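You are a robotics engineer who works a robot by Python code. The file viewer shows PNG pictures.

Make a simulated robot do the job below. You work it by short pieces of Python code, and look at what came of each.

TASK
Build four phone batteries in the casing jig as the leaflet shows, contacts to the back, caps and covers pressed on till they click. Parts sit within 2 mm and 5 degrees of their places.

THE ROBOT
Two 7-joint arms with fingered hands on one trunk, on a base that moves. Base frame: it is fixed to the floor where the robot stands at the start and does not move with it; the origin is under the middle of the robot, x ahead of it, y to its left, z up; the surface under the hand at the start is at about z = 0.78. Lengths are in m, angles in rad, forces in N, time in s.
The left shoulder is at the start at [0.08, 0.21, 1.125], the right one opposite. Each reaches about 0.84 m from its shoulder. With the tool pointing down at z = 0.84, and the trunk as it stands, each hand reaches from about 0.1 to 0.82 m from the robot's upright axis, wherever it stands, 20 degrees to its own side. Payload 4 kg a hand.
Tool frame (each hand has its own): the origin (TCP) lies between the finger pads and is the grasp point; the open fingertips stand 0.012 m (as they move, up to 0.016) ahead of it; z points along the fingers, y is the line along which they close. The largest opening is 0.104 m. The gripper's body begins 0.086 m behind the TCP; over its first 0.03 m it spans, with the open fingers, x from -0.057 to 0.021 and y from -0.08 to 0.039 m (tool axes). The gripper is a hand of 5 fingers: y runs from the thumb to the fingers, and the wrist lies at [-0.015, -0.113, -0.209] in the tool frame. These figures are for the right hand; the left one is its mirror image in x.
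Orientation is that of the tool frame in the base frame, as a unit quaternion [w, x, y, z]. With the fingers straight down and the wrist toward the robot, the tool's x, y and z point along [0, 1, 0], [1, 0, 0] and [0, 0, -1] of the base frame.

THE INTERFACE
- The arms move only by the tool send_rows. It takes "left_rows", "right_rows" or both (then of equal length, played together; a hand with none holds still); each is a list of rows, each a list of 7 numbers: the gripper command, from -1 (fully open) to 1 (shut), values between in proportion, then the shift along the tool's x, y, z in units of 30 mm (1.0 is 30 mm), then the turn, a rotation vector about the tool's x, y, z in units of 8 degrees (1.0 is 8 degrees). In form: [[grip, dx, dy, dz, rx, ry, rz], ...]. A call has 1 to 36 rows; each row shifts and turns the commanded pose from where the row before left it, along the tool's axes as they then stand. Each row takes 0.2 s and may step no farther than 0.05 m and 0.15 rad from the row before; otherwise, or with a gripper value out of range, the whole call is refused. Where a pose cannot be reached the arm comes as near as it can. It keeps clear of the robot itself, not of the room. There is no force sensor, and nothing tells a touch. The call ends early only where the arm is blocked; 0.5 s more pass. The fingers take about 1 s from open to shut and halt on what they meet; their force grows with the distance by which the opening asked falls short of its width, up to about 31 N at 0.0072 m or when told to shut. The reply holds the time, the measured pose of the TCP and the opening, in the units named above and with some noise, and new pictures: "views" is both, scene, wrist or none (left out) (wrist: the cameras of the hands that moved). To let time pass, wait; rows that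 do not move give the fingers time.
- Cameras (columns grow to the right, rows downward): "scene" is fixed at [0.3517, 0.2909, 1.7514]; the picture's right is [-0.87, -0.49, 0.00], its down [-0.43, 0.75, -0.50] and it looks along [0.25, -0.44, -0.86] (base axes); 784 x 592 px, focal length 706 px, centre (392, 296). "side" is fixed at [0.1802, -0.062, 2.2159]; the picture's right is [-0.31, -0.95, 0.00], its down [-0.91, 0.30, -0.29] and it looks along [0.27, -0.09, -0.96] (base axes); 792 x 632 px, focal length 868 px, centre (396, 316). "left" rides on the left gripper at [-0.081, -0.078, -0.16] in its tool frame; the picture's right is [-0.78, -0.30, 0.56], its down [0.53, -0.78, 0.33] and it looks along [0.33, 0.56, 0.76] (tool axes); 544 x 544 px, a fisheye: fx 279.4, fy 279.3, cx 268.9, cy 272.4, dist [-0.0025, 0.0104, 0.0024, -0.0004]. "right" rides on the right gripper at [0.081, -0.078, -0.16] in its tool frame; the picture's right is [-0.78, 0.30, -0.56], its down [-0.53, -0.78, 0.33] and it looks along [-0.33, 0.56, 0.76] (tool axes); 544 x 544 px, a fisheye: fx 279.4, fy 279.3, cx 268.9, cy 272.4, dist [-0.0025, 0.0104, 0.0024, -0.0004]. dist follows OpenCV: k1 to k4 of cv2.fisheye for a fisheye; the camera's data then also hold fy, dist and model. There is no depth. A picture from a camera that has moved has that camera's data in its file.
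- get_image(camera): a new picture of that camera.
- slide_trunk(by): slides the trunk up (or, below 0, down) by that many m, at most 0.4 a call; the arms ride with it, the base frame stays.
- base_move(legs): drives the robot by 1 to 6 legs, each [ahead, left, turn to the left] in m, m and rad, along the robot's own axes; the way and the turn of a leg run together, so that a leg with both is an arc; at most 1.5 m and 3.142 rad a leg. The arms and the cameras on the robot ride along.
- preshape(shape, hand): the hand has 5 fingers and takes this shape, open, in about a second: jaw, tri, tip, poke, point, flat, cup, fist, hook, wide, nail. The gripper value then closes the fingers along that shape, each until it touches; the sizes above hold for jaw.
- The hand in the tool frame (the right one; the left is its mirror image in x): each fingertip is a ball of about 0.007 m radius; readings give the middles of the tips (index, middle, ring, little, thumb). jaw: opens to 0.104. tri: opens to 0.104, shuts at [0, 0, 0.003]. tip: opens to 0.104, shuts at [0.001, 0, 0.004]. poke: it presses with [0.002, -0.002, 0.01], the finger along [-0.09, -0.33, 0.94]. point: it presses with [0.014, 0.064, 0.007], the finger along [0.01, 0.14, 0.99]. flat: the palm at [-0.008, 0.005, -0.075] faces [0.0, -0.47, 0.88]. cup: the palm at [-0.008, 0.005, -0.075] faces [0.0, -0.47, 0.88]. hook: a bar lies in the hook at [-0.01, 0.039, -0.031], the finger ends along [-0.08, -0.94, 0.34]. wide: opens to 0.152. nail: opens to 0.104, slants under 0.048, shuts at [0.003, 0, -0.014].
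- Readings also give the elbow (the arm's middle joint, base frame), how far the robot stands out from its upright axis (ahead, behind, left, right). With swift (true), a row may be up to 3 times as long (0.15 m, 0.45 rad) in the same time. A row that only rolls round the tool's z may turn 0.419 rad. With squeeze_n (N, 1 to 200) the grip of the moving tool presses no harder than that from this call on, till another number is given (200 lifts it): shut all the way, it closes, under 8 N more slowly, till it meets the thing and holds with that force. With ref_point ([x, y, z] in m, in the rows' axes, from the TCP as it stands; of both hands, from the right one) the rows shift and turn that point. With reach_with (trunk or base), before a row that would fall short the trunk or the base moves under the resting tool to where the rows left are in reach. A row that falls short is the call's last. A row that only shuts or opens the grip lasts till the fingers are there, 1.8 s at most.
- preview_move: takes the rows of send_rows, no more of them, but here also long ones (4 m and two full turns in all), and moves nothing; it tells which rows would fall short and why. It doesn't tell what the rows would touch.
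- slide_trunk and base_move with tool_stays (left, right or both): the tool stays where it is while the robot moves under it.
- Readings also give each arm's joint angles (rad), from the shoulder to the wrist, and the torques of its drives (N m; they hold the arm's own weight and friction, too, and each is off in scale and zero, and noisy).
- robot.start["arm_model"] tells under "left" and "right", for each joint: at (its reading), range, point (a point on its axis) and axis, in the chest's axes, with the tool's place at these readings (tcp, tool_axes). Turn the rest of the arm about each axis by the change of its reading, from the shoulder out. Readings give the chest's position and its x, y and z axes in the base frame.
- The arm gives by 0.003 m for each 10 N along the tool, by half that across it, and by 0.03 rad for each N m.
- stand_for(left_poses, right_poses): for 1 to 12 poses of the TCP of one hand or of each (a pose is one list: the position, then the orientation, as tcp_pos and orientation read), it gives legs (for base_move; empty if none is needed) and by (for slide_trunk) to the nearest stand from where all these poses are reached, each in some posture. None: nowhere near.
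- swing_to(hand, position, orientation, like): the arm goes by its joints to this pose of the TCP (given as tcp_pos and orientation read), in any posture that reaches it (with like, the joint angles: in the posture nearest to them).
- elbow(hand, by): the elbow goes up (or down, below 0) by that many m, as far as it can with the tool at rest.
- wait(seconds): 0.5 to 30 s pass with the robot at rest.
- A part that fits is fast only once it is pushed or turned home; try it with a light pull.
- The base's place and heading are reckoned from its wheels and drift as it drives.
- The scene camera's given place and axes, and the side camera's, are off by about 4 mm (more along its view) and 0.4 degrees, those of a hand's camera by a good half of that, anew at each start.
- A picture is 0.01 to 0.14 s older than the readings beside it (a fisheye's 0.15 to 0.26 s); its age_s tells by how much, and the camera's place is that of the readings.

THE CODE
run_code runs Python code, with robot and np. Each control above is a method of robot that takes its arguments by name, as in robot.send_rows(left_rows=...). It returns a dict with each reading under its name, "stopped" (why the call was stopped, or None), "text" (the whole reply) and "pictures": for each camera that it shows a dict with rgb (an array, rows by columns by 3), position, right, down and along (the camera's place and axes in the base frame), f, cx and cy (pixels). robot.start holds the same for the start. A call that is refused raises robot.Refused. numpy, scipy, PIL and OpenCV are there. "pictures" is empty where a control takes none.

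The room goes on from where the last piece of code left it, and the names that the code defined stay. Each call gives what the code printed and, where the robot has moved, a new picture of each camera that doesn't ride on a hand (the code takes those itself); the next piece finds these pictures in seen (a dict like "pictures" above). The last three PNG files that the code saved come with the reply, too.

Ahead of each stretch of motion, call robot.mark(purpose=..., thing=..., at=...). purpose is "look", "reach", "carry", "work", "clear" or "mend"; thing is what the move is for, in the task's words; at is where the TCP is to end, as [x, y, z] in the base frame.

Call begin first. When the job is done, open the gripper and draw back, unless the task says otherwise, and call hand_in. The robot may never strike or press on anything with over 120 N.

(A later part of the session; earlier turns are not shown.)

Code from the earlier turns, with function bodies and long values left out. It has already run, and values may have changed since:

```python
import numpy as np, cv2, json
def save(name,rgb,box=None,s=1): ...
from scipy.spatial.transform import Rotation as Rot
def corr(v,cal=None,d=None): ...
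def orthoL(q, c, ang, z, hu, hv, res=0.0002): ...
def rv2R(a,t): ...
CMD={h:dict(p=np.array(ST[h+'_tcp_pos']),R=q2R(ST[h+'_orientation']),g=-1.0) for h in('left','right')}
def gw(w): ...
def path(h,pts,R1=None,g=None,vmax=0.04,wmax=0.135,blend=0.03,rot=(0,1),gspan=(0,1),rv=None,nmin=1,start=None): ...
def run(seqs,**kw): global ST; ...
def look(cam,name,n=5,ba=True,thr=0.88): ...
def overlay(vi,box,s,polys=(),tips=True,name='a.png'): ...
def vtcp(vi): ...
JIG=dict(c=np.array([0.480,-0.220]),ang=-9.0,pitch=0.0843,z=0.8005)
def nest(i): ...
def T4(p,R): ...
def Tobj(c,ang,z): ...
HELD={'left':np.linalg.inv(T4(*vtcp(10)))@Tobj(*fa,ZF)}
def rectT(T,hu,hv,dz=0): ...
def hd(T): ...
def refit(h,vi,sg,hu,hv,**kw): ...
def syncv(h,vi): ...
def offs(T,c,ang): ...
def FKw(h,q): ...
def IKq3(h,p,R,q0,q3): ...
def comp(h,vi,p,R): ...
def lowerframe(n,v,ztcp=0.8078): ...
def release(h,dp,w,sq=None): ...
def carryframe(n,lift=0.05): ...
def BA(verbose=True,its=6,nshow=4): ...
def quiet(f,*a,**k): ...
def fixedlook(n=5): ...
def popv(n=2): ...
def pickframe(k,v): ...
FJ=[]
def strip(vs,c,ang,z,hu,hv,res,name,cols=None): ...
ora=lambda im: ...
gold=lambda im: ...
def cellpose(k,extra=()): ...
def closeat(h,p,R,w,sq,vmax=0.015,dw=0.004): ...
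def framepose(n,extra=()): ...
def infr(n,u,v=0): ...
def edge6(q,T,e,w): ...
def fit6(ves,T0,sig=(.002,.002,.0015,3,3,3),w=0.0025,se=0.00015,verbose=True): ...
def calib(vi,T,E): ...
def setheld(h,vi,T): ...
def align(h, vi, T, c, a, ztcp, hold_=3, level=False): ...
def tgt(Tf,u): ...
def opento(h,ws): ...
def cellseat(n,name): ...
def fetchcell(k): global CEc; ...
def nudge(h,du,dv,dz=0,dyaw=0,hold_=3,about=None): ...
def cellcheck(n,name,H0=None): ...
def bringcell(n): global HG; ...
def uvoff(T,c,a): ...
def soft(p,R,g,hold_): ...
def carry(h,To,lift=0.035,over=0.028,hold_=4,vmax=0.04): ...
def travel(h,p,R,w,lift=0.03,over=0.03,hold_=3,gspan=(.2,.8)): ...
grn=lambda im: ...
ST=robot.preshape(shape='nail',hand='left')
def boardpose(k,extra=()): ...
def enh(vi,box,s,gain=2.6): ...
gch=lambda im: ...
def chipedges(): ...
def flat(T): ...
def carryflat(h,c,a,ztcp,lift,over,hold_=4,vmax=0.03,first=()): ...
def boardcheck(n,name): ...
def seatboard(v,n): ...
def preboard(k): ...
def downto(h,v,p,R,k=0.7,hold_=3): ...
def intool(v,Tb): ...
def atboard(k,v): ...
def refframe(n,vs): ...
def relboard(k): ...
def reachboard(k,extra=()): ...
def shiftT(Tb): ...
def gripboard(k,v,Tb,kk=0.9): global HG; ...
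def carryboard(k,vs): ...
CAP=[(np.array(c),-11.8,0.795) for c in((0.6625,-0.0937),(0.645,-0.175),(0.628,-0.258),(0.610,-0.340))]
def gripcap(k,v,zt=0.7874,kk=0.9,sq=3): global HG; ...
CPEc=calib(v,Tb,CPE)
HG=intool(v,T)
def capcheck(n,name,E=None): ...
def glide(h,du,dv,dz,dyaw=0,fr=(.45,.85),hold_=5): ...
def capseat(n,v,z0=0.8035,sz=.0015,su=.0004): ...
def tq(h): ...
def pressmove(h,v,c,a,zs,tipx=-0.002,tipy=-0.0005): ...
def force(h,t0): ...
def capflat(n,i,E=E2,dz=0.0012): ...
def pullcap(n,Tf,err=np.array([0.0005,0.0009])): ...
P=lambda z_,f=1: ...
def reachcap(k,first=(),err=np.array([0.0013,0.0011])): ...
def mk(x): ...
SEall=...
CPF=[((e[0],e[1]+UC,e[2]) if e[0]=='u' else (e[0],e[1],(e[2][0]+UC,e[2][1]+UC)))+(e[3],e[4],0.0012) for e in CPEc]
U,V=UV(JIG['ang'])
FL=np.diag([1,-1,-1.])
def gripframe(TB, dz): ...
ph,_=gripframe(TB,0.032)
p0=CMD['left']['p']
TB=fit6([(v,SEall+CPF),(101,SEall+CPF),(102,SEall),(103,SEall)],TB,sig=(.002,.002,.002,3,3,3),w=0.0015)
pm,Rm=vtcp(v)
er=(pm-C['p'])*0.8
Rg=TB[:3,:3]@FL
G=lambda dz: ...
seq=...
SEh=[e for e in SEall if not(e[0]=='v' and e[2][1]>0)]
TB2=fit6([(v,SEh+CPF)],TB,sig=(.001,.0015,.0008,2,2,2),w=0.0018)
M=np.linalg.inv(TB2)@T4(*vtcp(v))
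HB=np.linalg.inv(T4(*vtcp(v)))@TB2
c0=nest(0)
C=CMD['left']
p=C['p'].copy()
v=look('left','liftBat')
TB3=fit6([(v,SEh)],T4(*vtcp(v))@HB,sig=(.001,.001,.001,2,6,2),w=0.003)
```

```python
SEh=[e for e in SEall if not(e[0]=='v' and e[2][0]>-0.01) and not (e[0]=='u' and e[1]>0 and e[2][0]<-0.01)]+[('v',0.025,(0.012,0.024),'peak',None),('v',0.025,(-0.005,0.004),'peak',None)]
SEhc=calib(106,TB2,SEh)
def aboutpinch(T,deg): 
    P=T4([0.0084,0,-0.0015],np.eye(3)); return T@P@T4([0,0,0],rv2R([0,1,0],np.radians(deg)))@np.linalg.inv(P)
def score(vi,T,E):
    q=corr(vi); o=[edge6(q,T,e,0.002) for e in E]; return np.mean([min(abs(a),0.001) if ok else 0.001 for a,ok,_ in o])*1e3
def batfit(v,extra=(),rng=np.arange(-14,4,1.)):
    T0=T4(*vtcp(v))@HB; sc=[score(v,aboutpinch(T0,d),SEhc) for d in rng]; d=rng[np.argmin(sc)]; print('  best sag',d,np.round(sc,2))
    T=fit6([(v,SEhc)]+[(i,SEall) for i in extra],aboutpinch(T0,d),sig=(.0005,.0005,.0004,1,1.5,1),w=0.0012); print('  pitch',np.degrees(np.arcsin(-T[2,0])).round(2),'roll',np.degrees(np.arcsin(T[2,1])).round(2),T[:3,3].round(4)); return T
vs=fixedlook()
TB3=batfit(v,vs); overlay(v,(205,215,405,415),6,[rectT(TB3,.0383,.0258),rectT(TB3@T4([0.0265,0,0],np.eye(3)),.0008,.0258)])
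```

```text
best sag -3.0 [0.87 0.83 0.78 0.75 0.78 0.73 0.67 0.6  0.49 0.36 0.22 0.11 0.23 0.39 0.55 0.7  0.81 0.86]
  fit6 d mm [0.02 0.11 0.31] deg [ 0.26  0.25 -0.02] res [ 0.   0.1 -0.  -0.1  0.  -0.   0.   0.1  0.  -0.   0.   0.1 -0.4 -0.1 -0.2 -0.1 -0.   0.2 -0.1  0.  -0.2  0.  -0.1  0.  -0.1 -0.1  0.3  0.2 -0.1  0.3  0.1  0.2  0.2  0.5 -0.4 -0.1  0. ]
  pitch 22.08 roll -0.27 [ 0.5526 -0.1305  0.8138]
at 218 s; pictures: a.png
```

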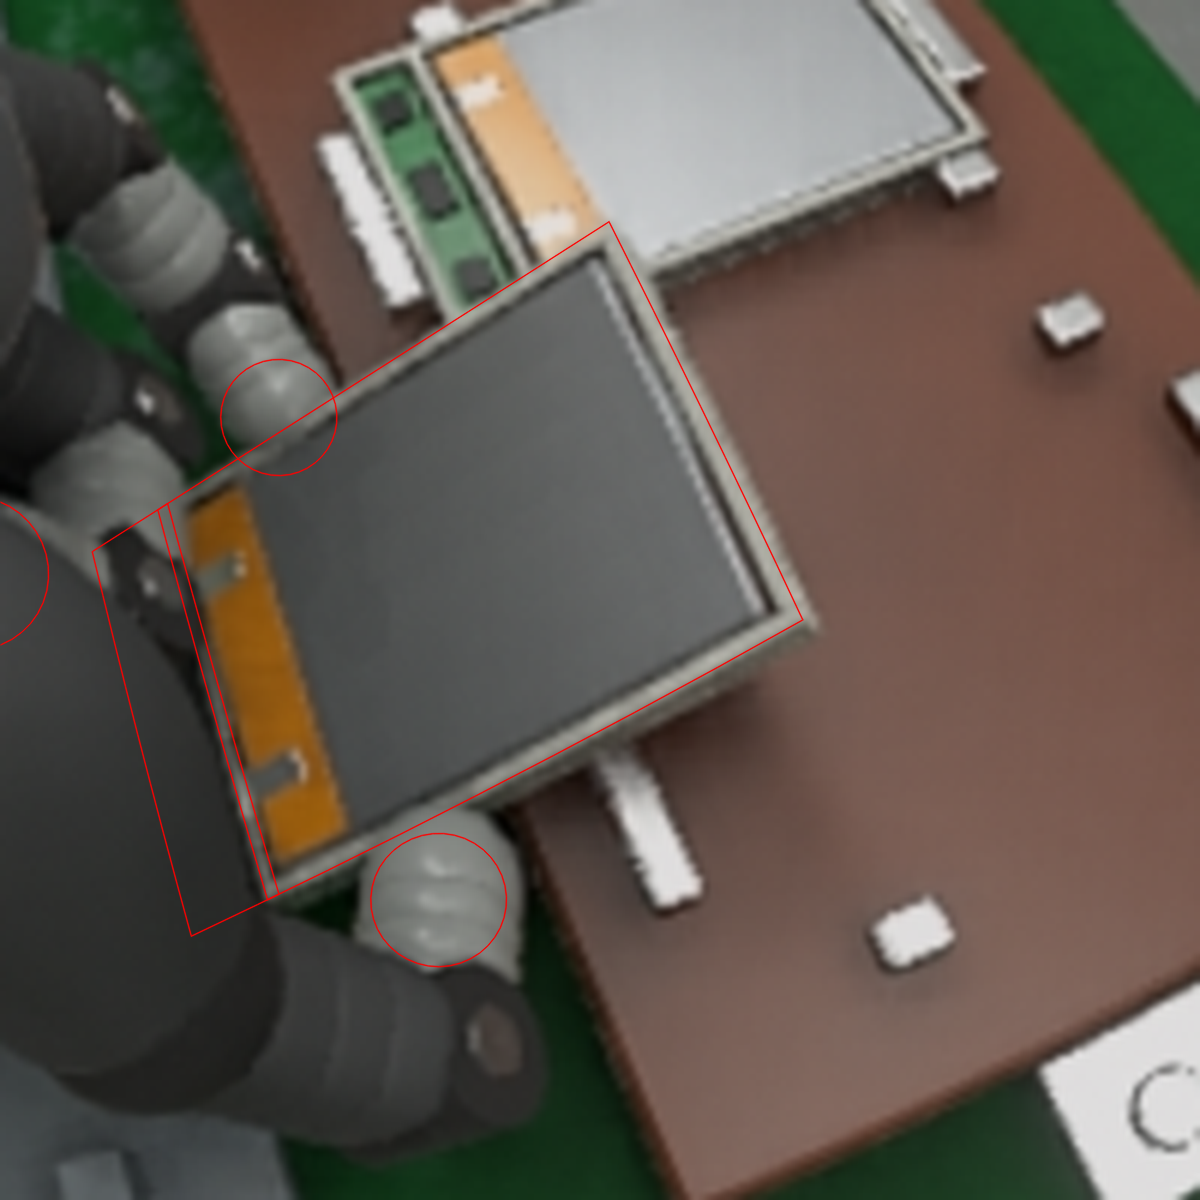

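```python
HB=np.linalg.inv(T4(*vtcp(v)))@TB3; HELD['left']=HB
To=Tobj(c0[:2],JIG['ang'],0.8145)@T4([0,0,0],rv2R([0,1,0],np.radians(2.5))); Tt=To@np.linalg.inv(HB)
pt=Tt[:3,3]-np.array([0.0005,0.0008,0]); C=CMD['left']; p=C['p'].copy()
seq=path('left',[p+[-0.003,0.001,0.012],pt+[0,0,0.008],pt],Tt[:3,:3],rot=(0,.6),blend=0.008,vmax=0.016,wmax=0.1)
for s_ in seq:
    Tb_=T4(s_[0],s_[1])@HB; B=(Tb_@np.array([[.0383,0,-.0065,1],[-.0383,0,-.0065,1]]).T).T[:,:3]; print([( round(float((b-np.r_[c0[:2],0])@U)*1e3), round(b[2],4)) for b in B])
run({'left':seq+[seq[-1]]*4})
v=look('left','hovBat'); vs=fixedlook(); TB4=batfit(v,vs,rng=np.arange(-16,4,1.)); offs(TB4,c0[:2],JIG['ang'])
overlay(v,(205,215,405,415),6,[rectT(TB4,.0383,.0258),rectT(Tobj(c0[:2],JIG['ang'],0.8003),.0395,.027)],tips=False)
```

```text
[(88, np.float64(0.7987)), (17, np.float64(0.8253))]
[(85, np.float64(0.808)), (11, np.float64(0.8297))]
[(74, np.float64(0.8114)), (-1, np.float64(0.826))]
[(64, np.float64(0.8138)), (-13, np.float64(0.8212))]
[(53, np.float64(0.815)), (-24, np.float64(0.8183))]
[(42, np.float64(0.8145)), (-34, np.float64(0.8179))]
[(38, np.float64(0.8097)), (-39, np.float64(0.8131))]
[(38, np.float64(0.8063)), (-39, np.float64(0.8097))]
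left t 220.0 p [ 0.5082 -0.096   0.8023] yaw -99.20 err mm [ 0.6  1.4 -0.5] deg [ 0.2   0.3  -0.08] w 0.0539 stop None
110 hovBat 64 0.09 [-0.3 -1.1  0.9  0.1 -0.4 -0.9]
  best sag -1.0 [0.89 0.9  0.91 0.9  0.87 0.84 0.8  0.8  0.8  0.78 0.73 0.65 0.55 0.44 0.27 0.11 0.14 0.28 0.46 0.6 ]
  fit6 d mm [ 0.1  -0.12 -0.19] deg [-0.23  0.52 -0.08] res [ 0.  -0.1 -0.   0.   0.1  0.1  0.1  0.  -0.1 -0.  -0.  -1.2 -0.7 -0.2 -0.1 -0.1 -0.7 -0.1 -0.   0.1 -0.   0.1  0.2  0.  -0.1  0.1 -0.6  0.  -0.1  0. ]
  pitch 2.27 roll -0.09 [ 0.5005 -0.0956  0.8146]
  off u,v mm -0.21 0.62 deg -0.17 z 0.8146 tilt [ 2.25 -0.28]
at 220 s; pictures: scene, side, a.png
```

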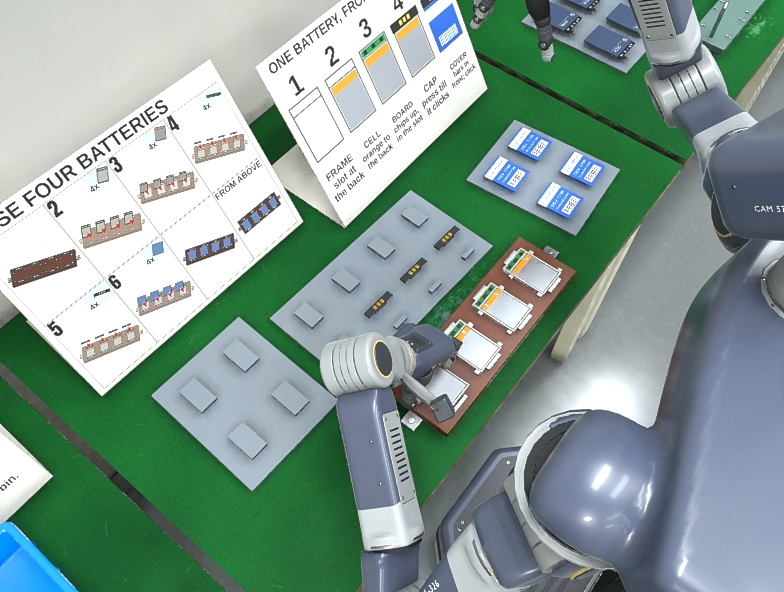

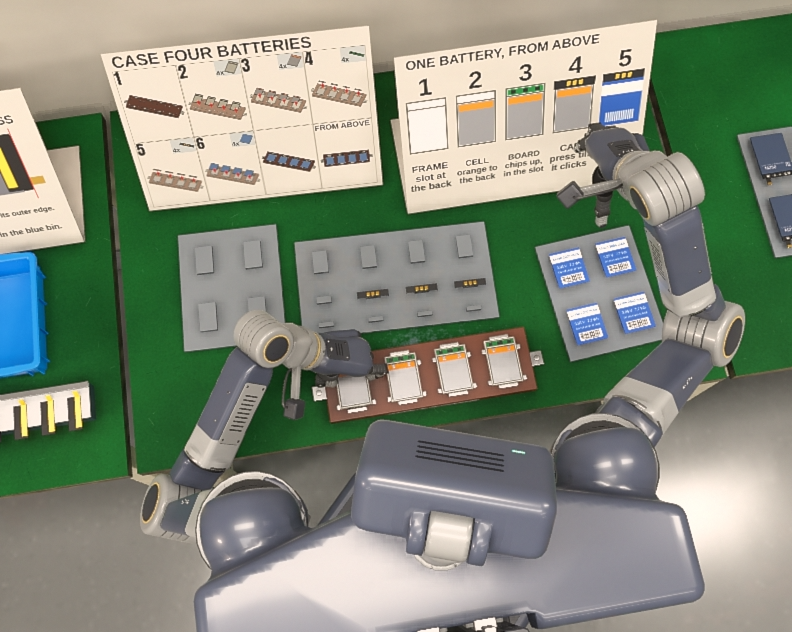

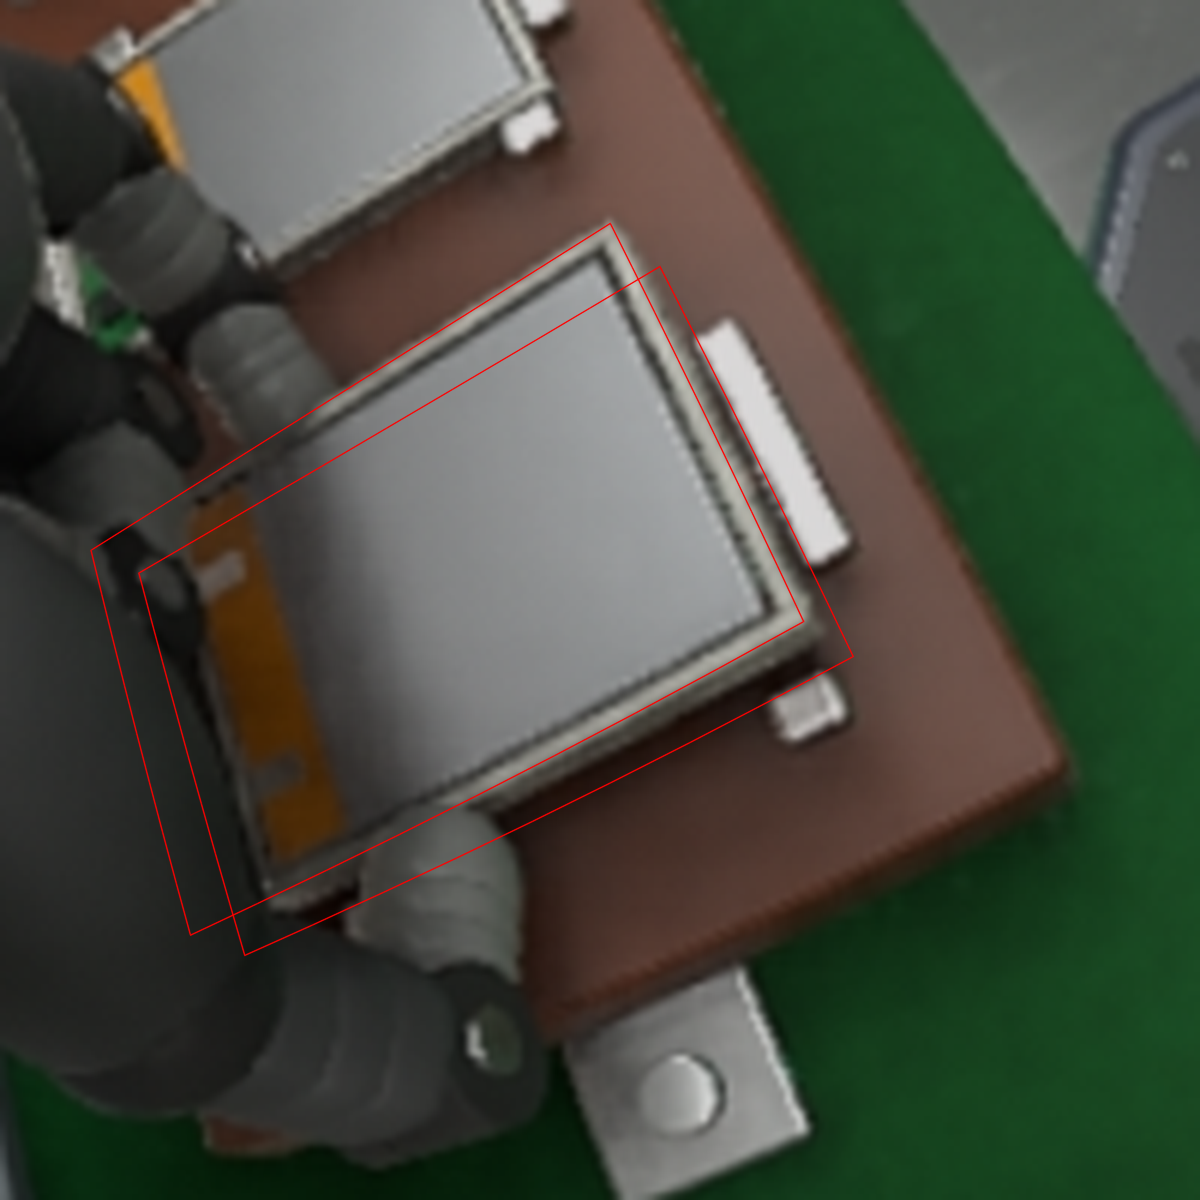

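```python
HB=np.linalg.inv(T4(*vtcp(v)))@TB4; HELD['left']=HB
Tt=Tobj(c0[:2],JIG['ang'],0.8064)@np.linalg.inv(HB); pt,Rt=comp('left',v,Tt[:3,3],Tt[:3,:3]); C=CMD['left']; p=C['p'].copy(); print(pt-p)
run({'left':[(np.r_[pt[:2],p[2]+(pt[2]-p[2])*f],Rt,C['g']) for f in(.25,.55,.8,1,1,1,1,1)]})
v=look('left','lowBat'); TB5=batfit(v,rng=np.arange(-4,4,1.)); offs(TB5,c0[:2],JIG['ang']); print(ST['left_fingertips'])
overlay(v,(205,215,405,415),6,[rectT(TB5,.0383,.0258),rectT(Tobj(c0[:2],JIG['ang'],0.8003),.0395,.027)],tips=False)
```

```text
[ 0.00054687 -0.00067366 -0.00788145]
left t 221.7 p [ 0.5083 -0.0988  0.795 ] yaw -99.22 err mm [ 0.1 -0.7  0.1] deg [-0.09  0.13 -0.26] w 0.0539 stop None
113 lowBat 63 0.07 [ 0.1  0.4 -0.3 -0.1  1.  -0.4]
  best sag -1.0 [0.55 0.45 0.31 0.17 0.18 0.3  0.46 0.61]
  fit6 d mm [0.16 0.13 0.01] deg [-0.29  0.57  0.4 ] res [-0.1  0.1  0.   0.   0.  -0.   0.   0.  -0.   0.  -0. ]
  pitch -0.53 roll -0.55 [ 0.5011 -0.0974  0.8059]
  off u,v mm 0.67 -1.13 deg 0.23 z 0.8059 tilt [-0.44  0.63]
[[0.0003, 0.0299, -0.0087], [0.0081, -0.0011, -0.0601], [0.025, -0.0049, -0.065], [0.0375, -0.0067, -0.0698], [-0.0012, -0.0314, -0.0103]]
at 222 s; pictures: scene, side, a.png
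```

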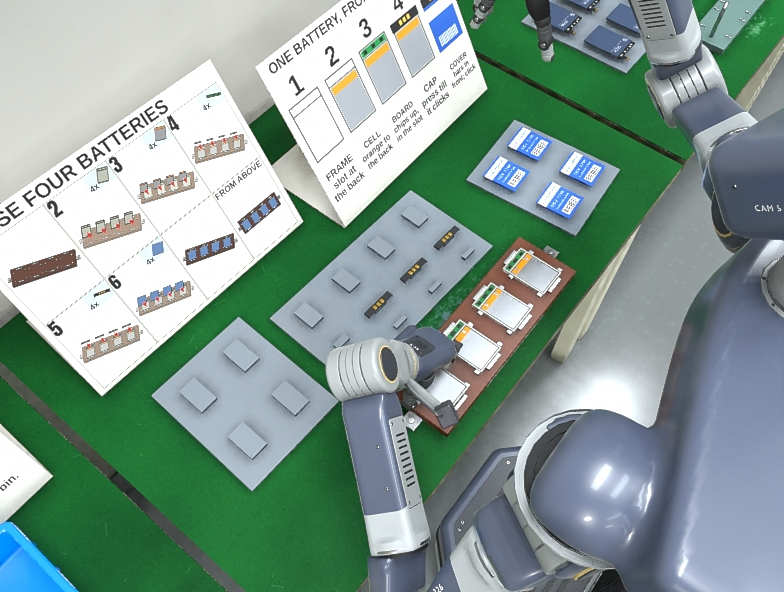

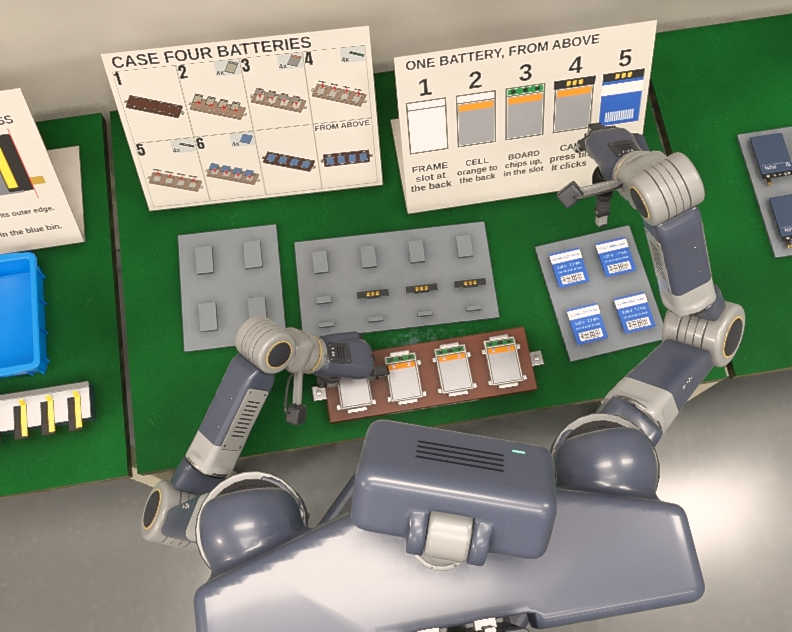

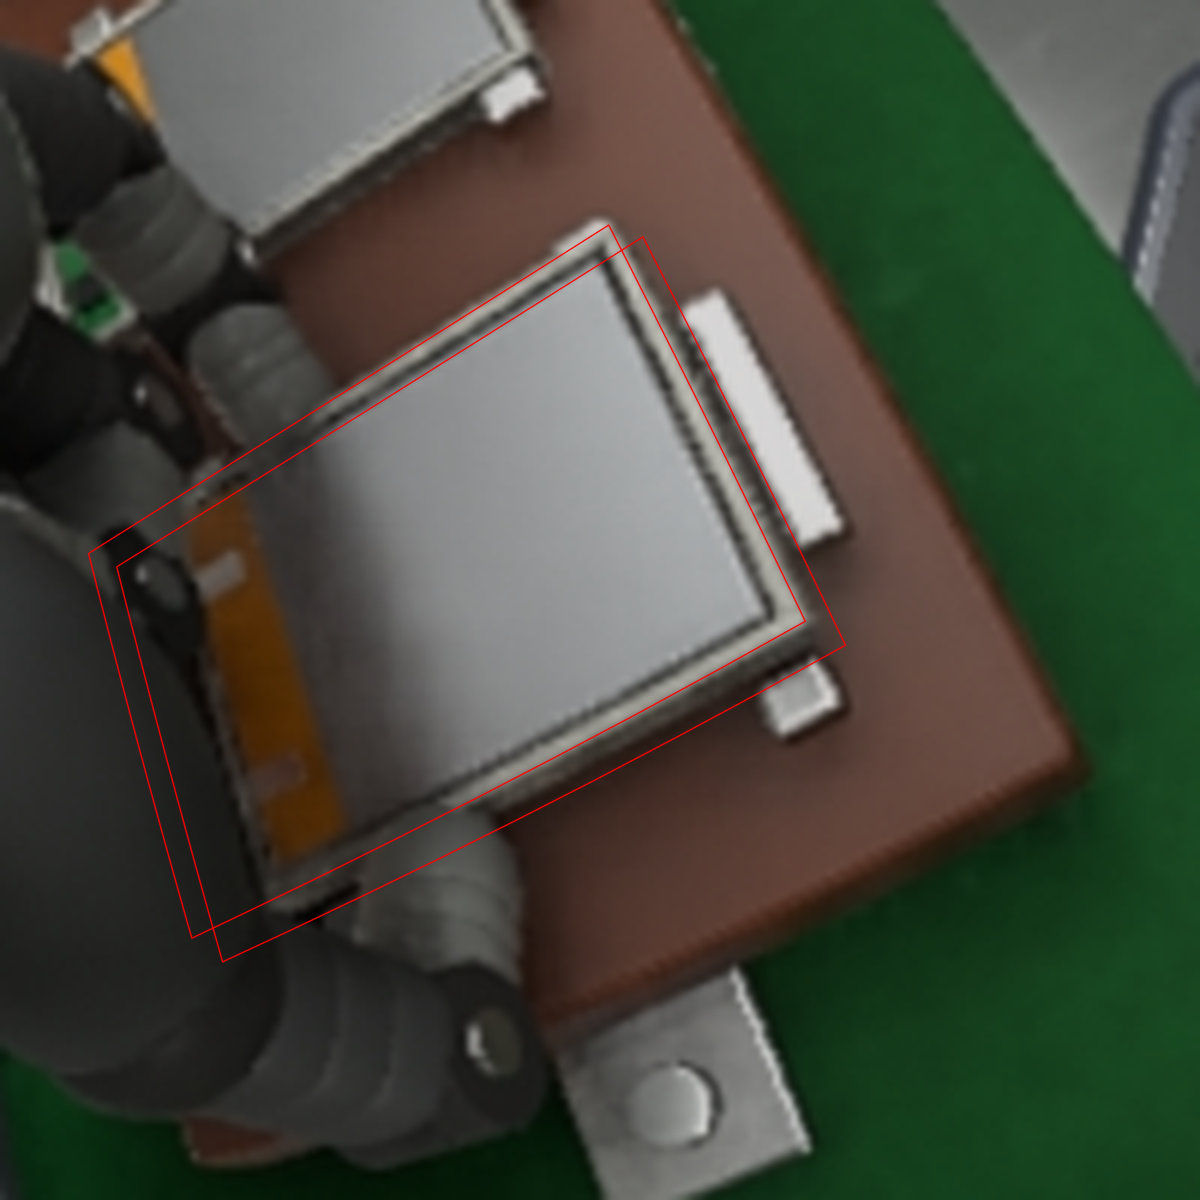

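```python
nudge('left',-0.0005,0.0010,-0.0008,0,hold_=5)
v=look('left','lowBat2'); TB5=batfit(v,rng=np.arange(-4,4,1.)); offs(TB5,c0[:2],JIG['ang']); print(ST['left_fingertips'])
overlay(v,(205,215,405,415),6,[rectT(TB5,.0383,.0258),rectT(Tobj(c0[:2],JIG['ang'],0.8003),.0395,.027)],tips=False)
```

```text
left t 222.8 p [ 0.5083 -0.0963  0.7946] yaw -99.23 err mm [0.5 0.7 0.4] deg [-0.04  0.18 -0.26] w 0.0537 stop None
114 lowBat2 62 0.07 [ 0.2 -0.3  0.4 -0.4  0.6  0.2]
  best sag 0.0 [0.56 0.44 0.29 0.14 0.1  0.25 0.42 0.59]
  fit6 d mm [ 0.07 -0.02 -0.03] deg [ 0.04 -0.52  0.29] res [-0.1  0.  -0.   0.   0.   0.   0.1  0.  -0.1 -0.  -0. ]
  pitch -0.61 roll -0.19 [ 0.5013 -0.096   0.8055]
  off u,v mm 0.63 0.35 deg 0.1 z 0.8055 tilt [-0.57  0.28]
[[0.0003, 0.0299, -0.0087], [0.0081, -0.0011, -0.0601], [0.025, -0.0049, -0.065], [0.0375, -0.0067, -0.0698], [-0.0014, -0.0332, -0.0103]]
at 223 s; pictures: scene, side, a.png
```

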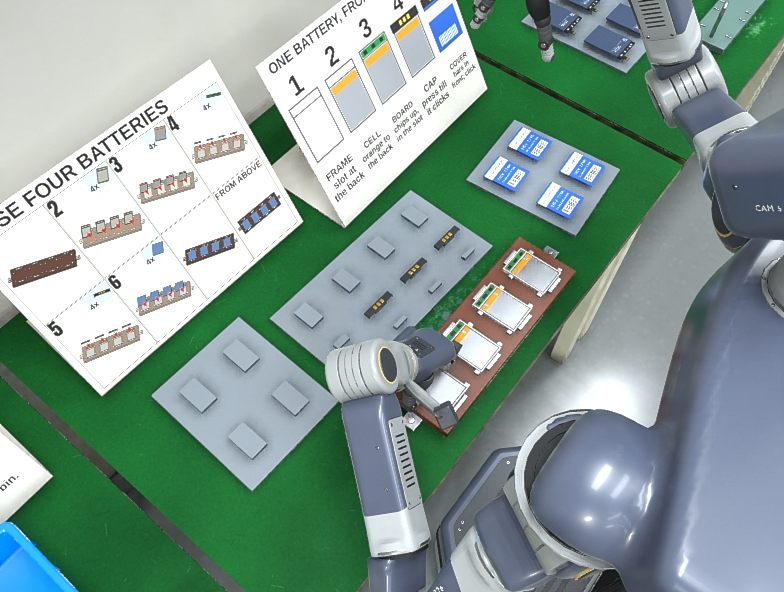

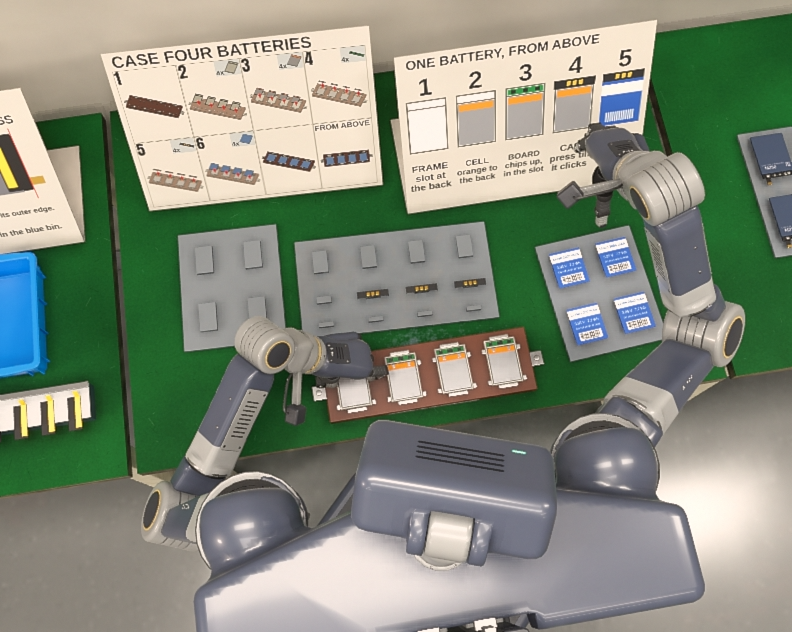

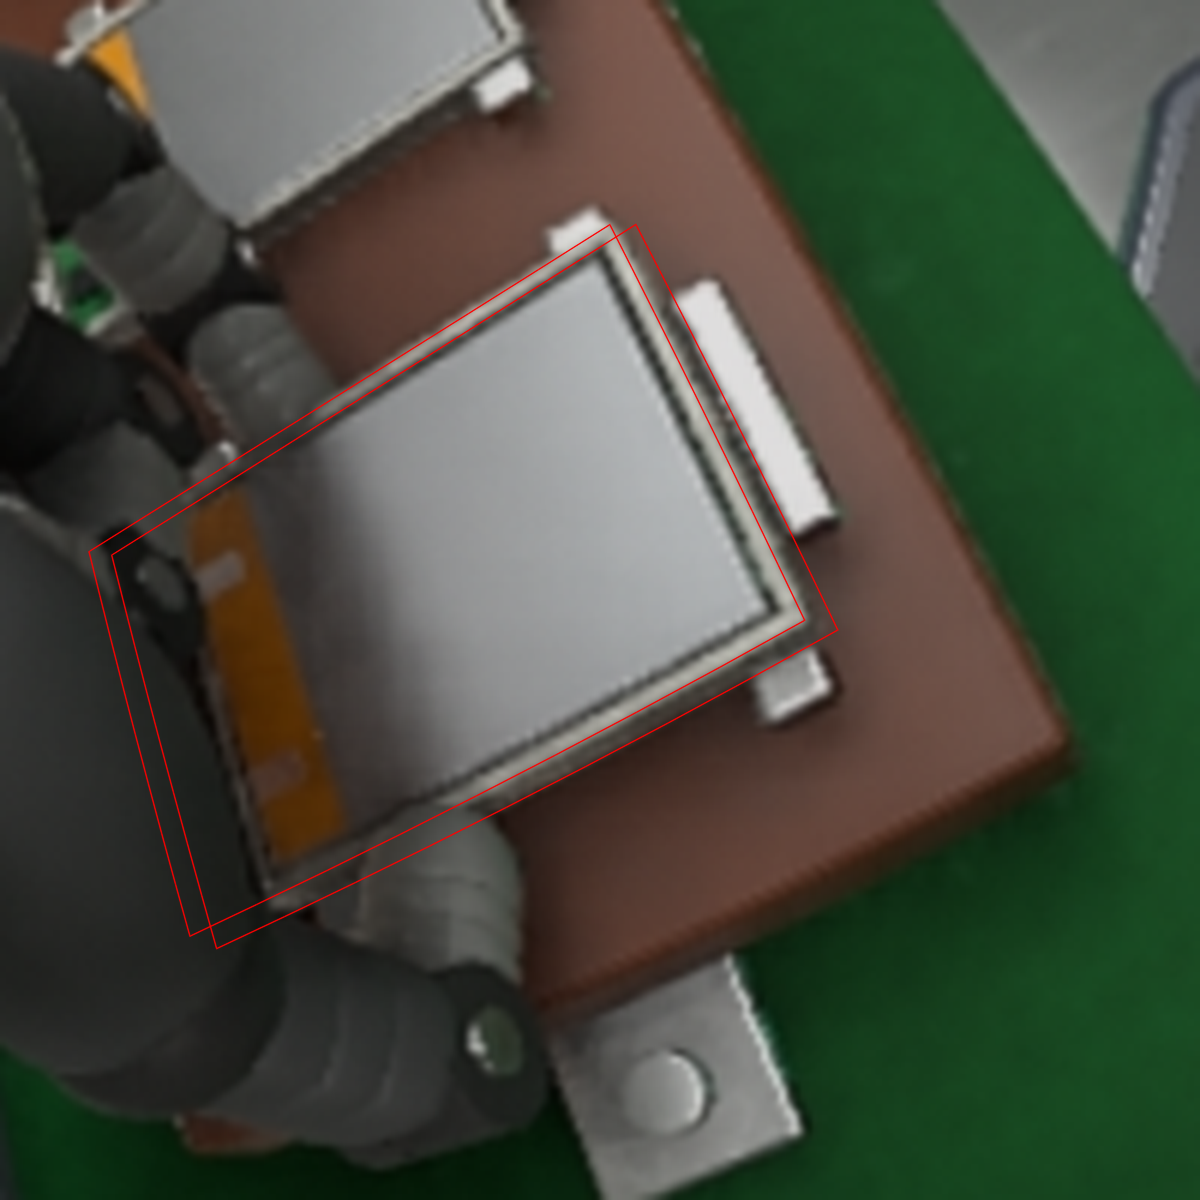

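```python
C=CMD['left']; p=C['p'].copy(); R=C['R']; g=gw(0.0595)
robot.mark(purpose='clear',thing='battery 1',at=[float(p[0]),float(p[1]),float(p[2]+0.006)])
run({'left':[(p,R,gw(.056)),(p,R,g),(p+[0,0,.0012],R,g),(p+[0,0,.003],R,g),(p+[0,0,.0055],R,g)]+[(p+[0,0,.0065],R,g)]*4})
v=look('left','relBat'); print(ST['left_fingertips'])
T=fit6([(v,SEhc)],Tobj(c0[:2],JIG['ang'],0.8021),sig=(.001,.001,.001,2,2,1),w=0.002); offs(T,c0[:2],JIG['ang'])
T=fit6([(v,SEhc)],Tobj(c0[:2],JIG['ang'],0.8021),sig=(.001,.001,.00002,.01,.01,1),w=0.002); offs(T,c0[:2],JIG['ang'])
overlay(v,(205,215,405,415),6,[rectT(T,.0383,.0258)],tips=False)
```

```text
left t 225.3 p [ 0.5096 -0.0976  0.8019] yaw -99.21 err mm [ 1.8 -0.6  1.3] deg [-0.05  0.25 -0.24] w 0.0592 stop None
115 relBat 66 0.08 [ 0.  -0.4  0.6  1.2  0.8  0.1]
[[0.0003, 0.0362, -0.005], [0.0079, -0.0037, -0.0492], [0.0247, -0.0055, -0.0593], [0.0367, -0.0069, -0.0654], [0.0001, -0.0369, -0.0065]]
  fit6 d mm [ 0.5  -0.78 -0.95] deg [-0.96 -0.42 -0.06] res [ 0.  -0.1  0.  -0.   0.  -0.   0.1  0.  -0.  -0.1  0.1]
  off u,v mm 0.5 -0.78 deg -0.06 z 0.8011 tilt [-0.26  1.01]
  fit6 d mm [ 0.2  -0.31 -0.  ] deg [-0.   0.  -0.1] res [-0.1 -0.3  0.1  0.   0.1 -0.   0.3  0.1 -0.  -0.1  0.1]
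  off u,v mm 0.2 -0.31 deg -0.1 z 0.8021 tilt [0. 0.]
at 225 s; pictures: scene, side, a.png
```

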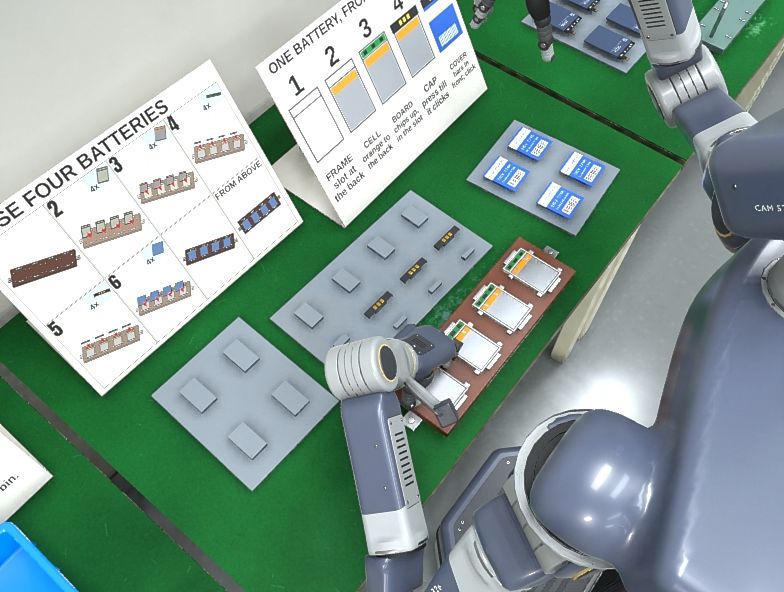

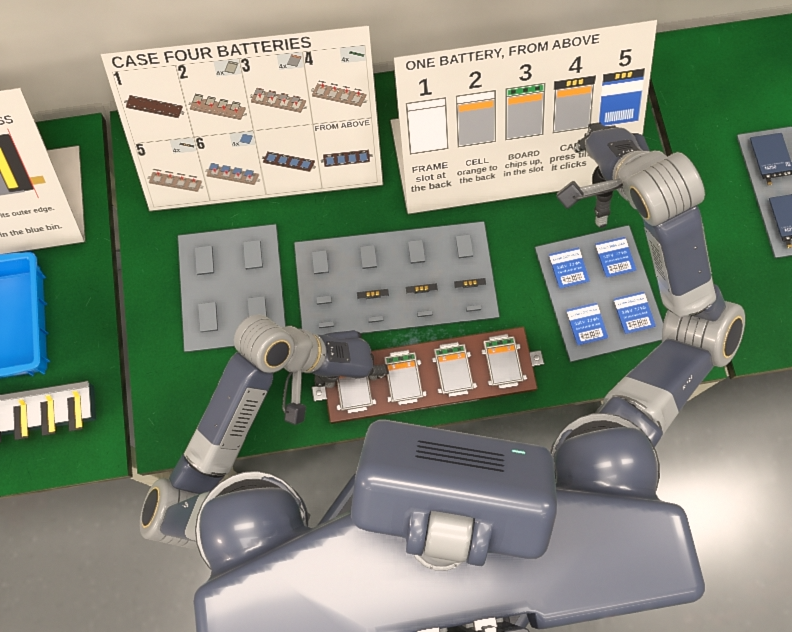

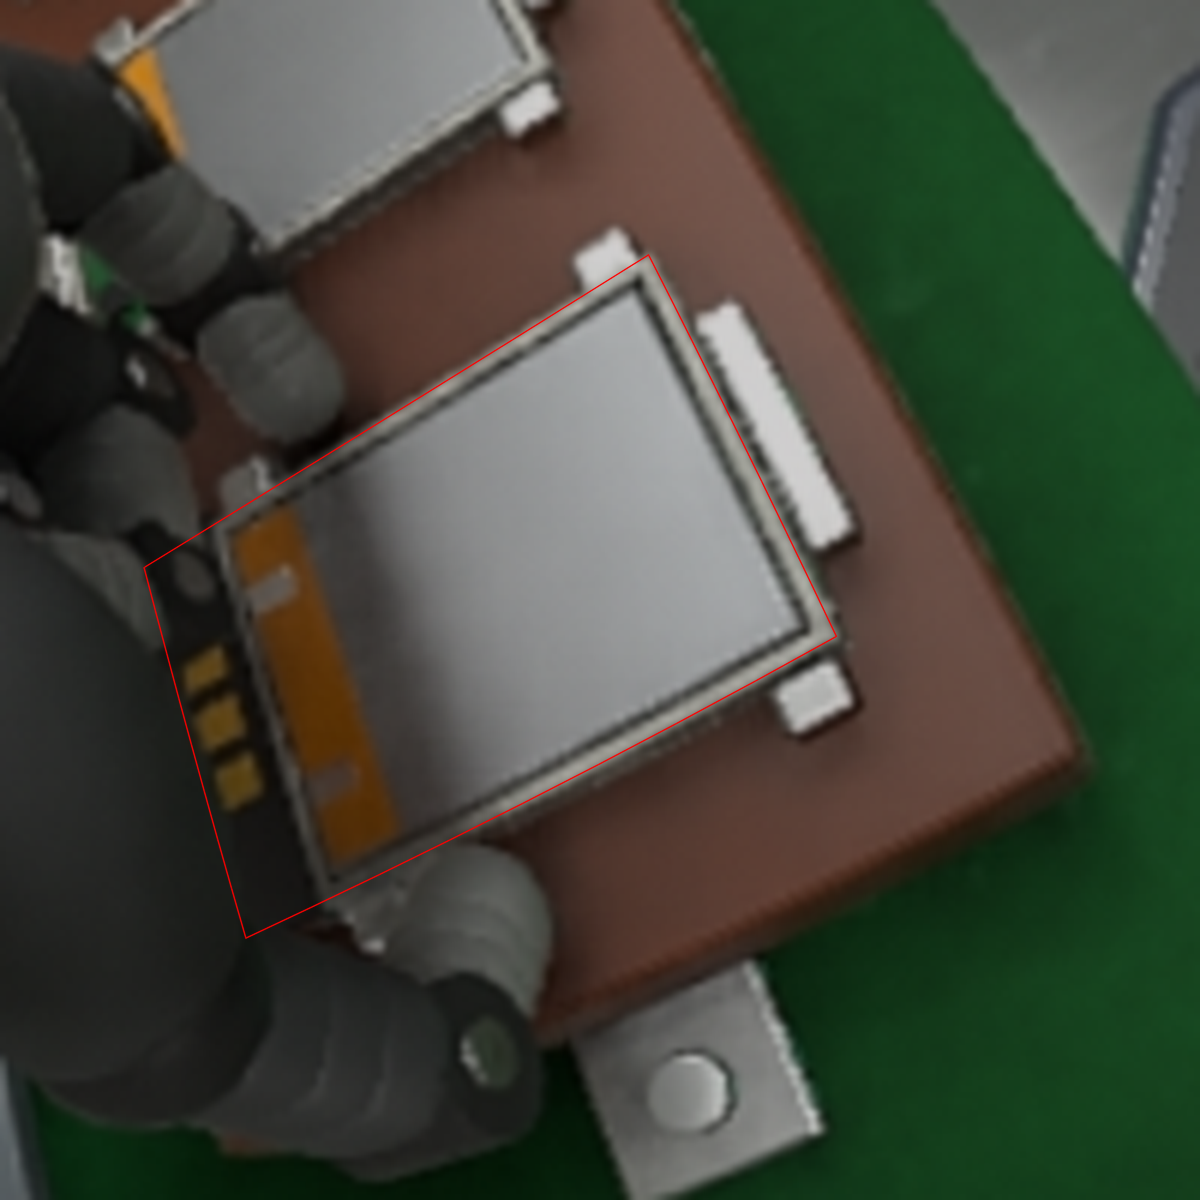

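```python
FJ[0]=(T[:2,3].copy(),hd(T),FJ[0][2])
v,Tb=reachcap(1,first=(0.803,))
```

```text
left t 228.7 p [ 0.6449 -0.1775  0.7943] yaw -101.58 err mm [ 1.1 -0.7  0.8] deg [-0.04  0.01  0.07] w 0.062 stop None
116 atCap2 77 0.08 [-0.5  1.7  0.1  0.3  0.8 -0.2]
  fit6 d mm [ 0.53 -0.44  0.  ] deg [-0.    0.    0.07] res [-0.   0.  -0.  -0.1 -0.1  0.   0.2 -0.  -0.2  0.4 -0.1 -0.1]
  in tool mm [ 0.46  0.51 -1.12] yaw 0.02 tcp [ 0.645  -0.1766  0.7937] w 0.062
at 229 s; pictures: scene, side, a.png
```

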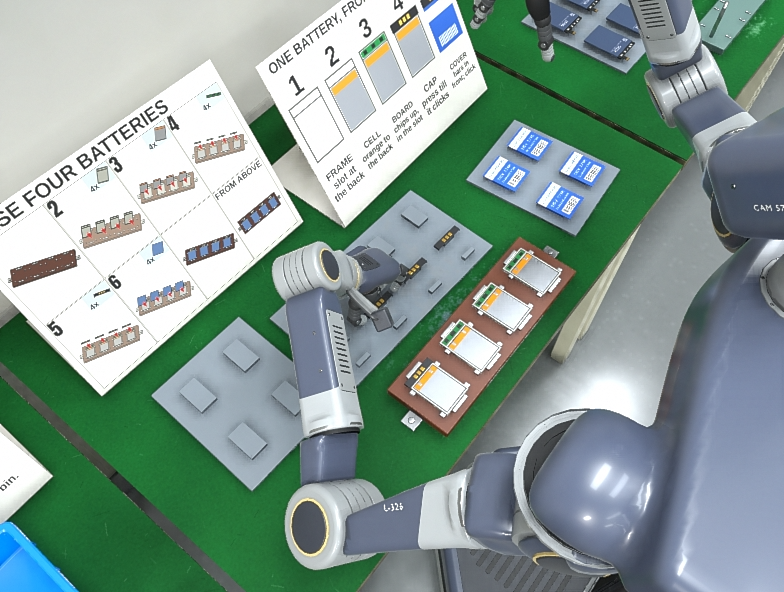

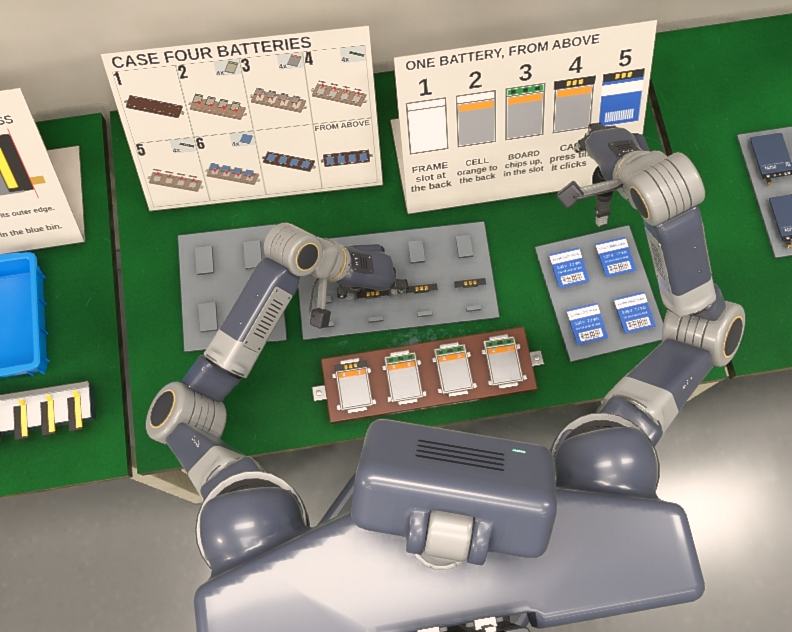

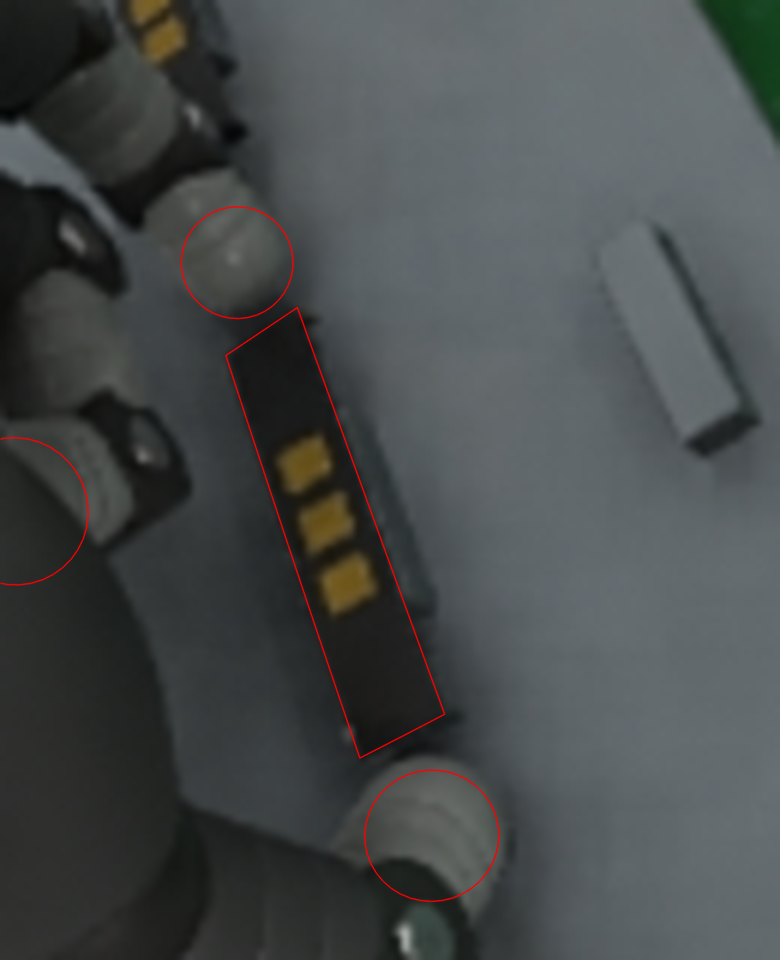

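```python
def takecap(k,v,Tb):
    global HG
    v=gripcap(k,v); T=fit6([(v,CPEc)],Tb,sig=(.0008,.0015,.0002,1,1,1),se=0.0001); HG=intool(v,T); HELD['left']=HG; print(ST['left_fingertips'][0],ST['left_fingertips'][4])
    overlay(v,(215,235,345,395),6,[rectT(T,.0058,.0273)]); return v
v=takecap(1,v,Tb)
```

```text
left t 231.3 p [ 0.6459 -0.1767  0.7877] yaw -101.64 err mm [ 1.6 -0.2  0.6] deg [-0.01 -0.    0.01] w 0.056 stop None
117 gripCap2 72 0.07 [-0.5  1.4 -0.9  0.9 -0.4 -0.4]
  fit6 d mm [ 0.52 -0.67  0.03] deg [-0.11  0.04 -0.19] res [-0.   0.  -0.1 -0.  -0.   0.  -0.   0.1 -0.1  0.  -0.3  0.1]
  in tool mm [ 1.28  1.54 -7.43] yaw -0.15 tcp [ 0.6448 -0.1762  0.7875] w 0.056
[-0.0008, 0.0327, -0.0063] [0.0005, -0.0346, -0.0086]
at 231 s; pictures: scene, side, a.png
```

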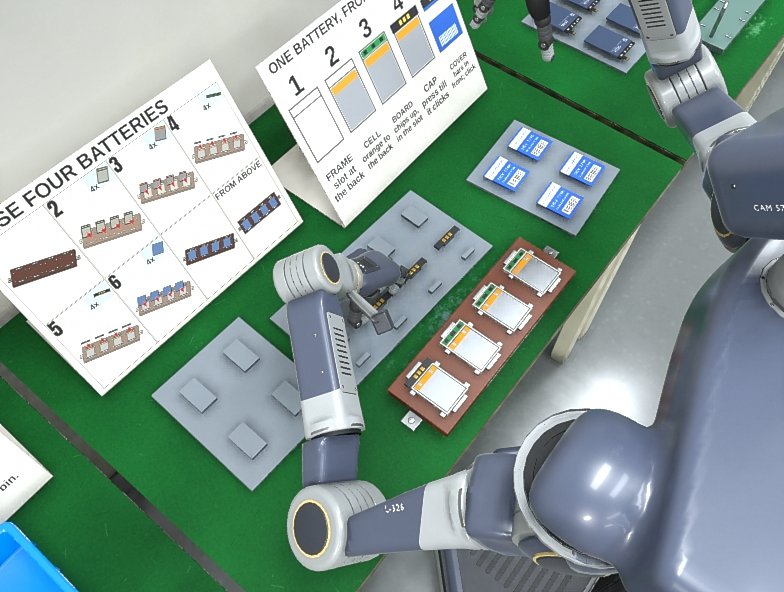

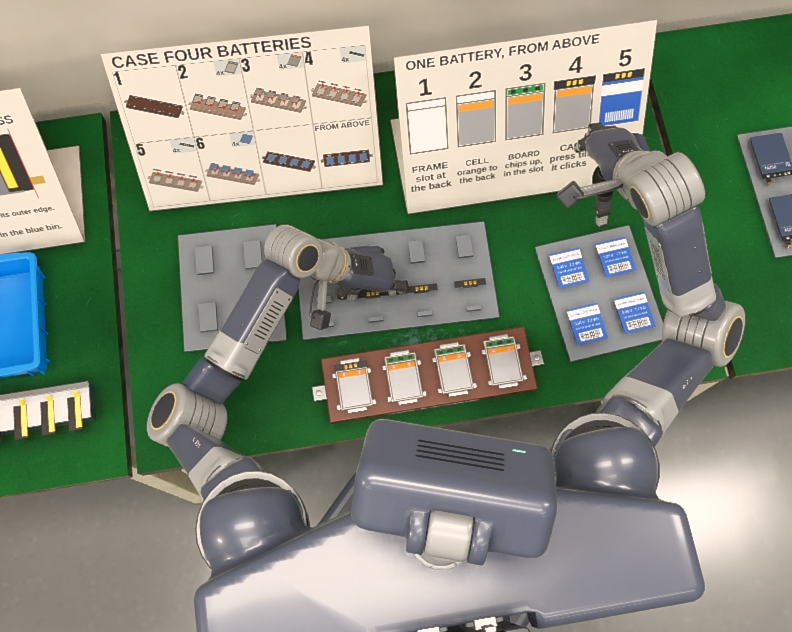

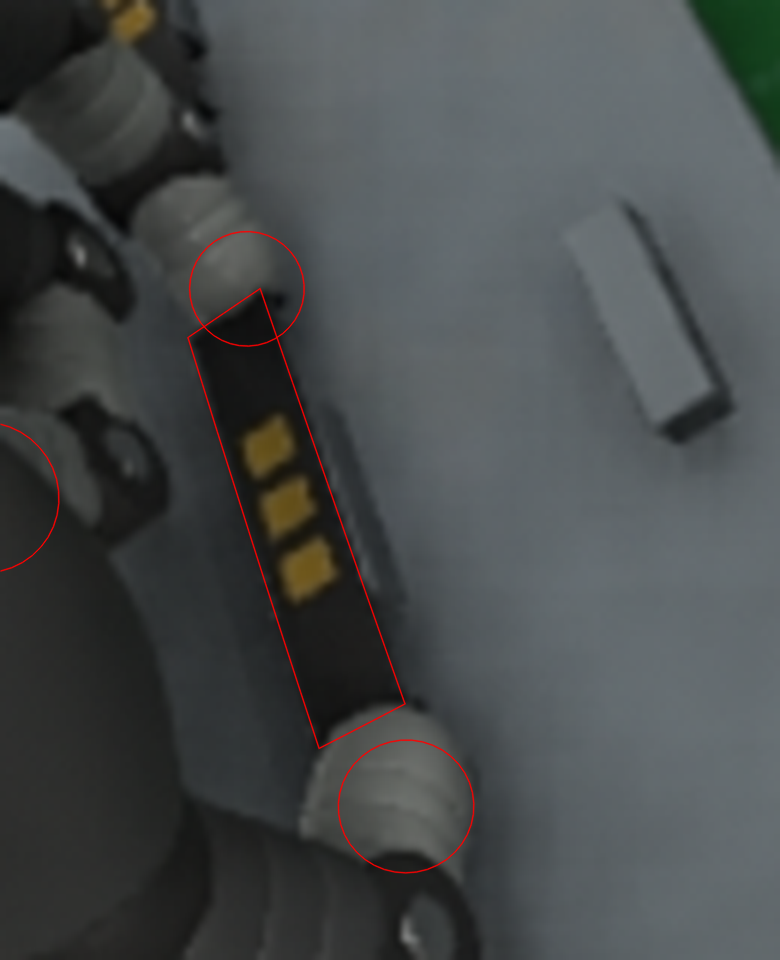

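```python
def reg(i,j,c,ang,z,hu,hv):
    A,B=[cv2.cvtColor(orthoL(corr(k),c,ang,z,hu,hv,res=0.0001),cv2.COLOR_RGB2GRAY).astype(np.float32) for k in(i,j)]
    W=np.eye(2,3,dtype=np.float32); cc,W=cv2.findTransformECC(A,B,W,cv2.MOTION_TRANSLATION,(3,60,1e-5),None,5); return 'u %.2f v %.2f cc %.3f'%(-W[1,2]*.1,-W[0,2]*.1,cc)
for j in(116,117): print(j,'pedestal',reg(101,j,np.array([0.601,-0.168]),-11.7,0.794,0.008,0.018),'| cap2',reg(101,j,CAP[1][0],-11.7,0.795,0.0055,0.014),'| ped1',reg(101,j,np.array([0.662,-0.094]),-11.7,0.794,0.009,0.018))
T=fit6([(v,CPEc)],Tb,sig=(.00012,.0015,.0015,1,1,1),se=0.0001); HG2=intool(v,T)
save('a.png',np.hstack([enh(i,(225,250,315,385),7,2.6) for i in(92,117)]))
```

```text
116 pedestal u -0.04 v -0.01 cc 0.972 | cap2 u 0.00 v -0.00 cc 0.988 | ped1 u 0.04 v 0.06 cc 0.982
117 pedestal u 0.03 v 0.08 cc 0.965 | cap2 u 0.41 v -0.69 cc 0.981 | ped1 u 0.08 v 0.06 cc 0.979
  fit6 d mm [ 0.02 -0.2   0.92] deg [0.3  0.39 0.03] res [-0.   0.  -0.1  0.   0.   0.1 -0.   0.1 -0.1  0.1 -0.3  0.1]
  in tool mm [ 0.78  1.06 -8.32] yaw 0.07 tcp [ 0.6448 -0.1762  0.7875] w 0.056
at 231 s; pictures: a.png
```

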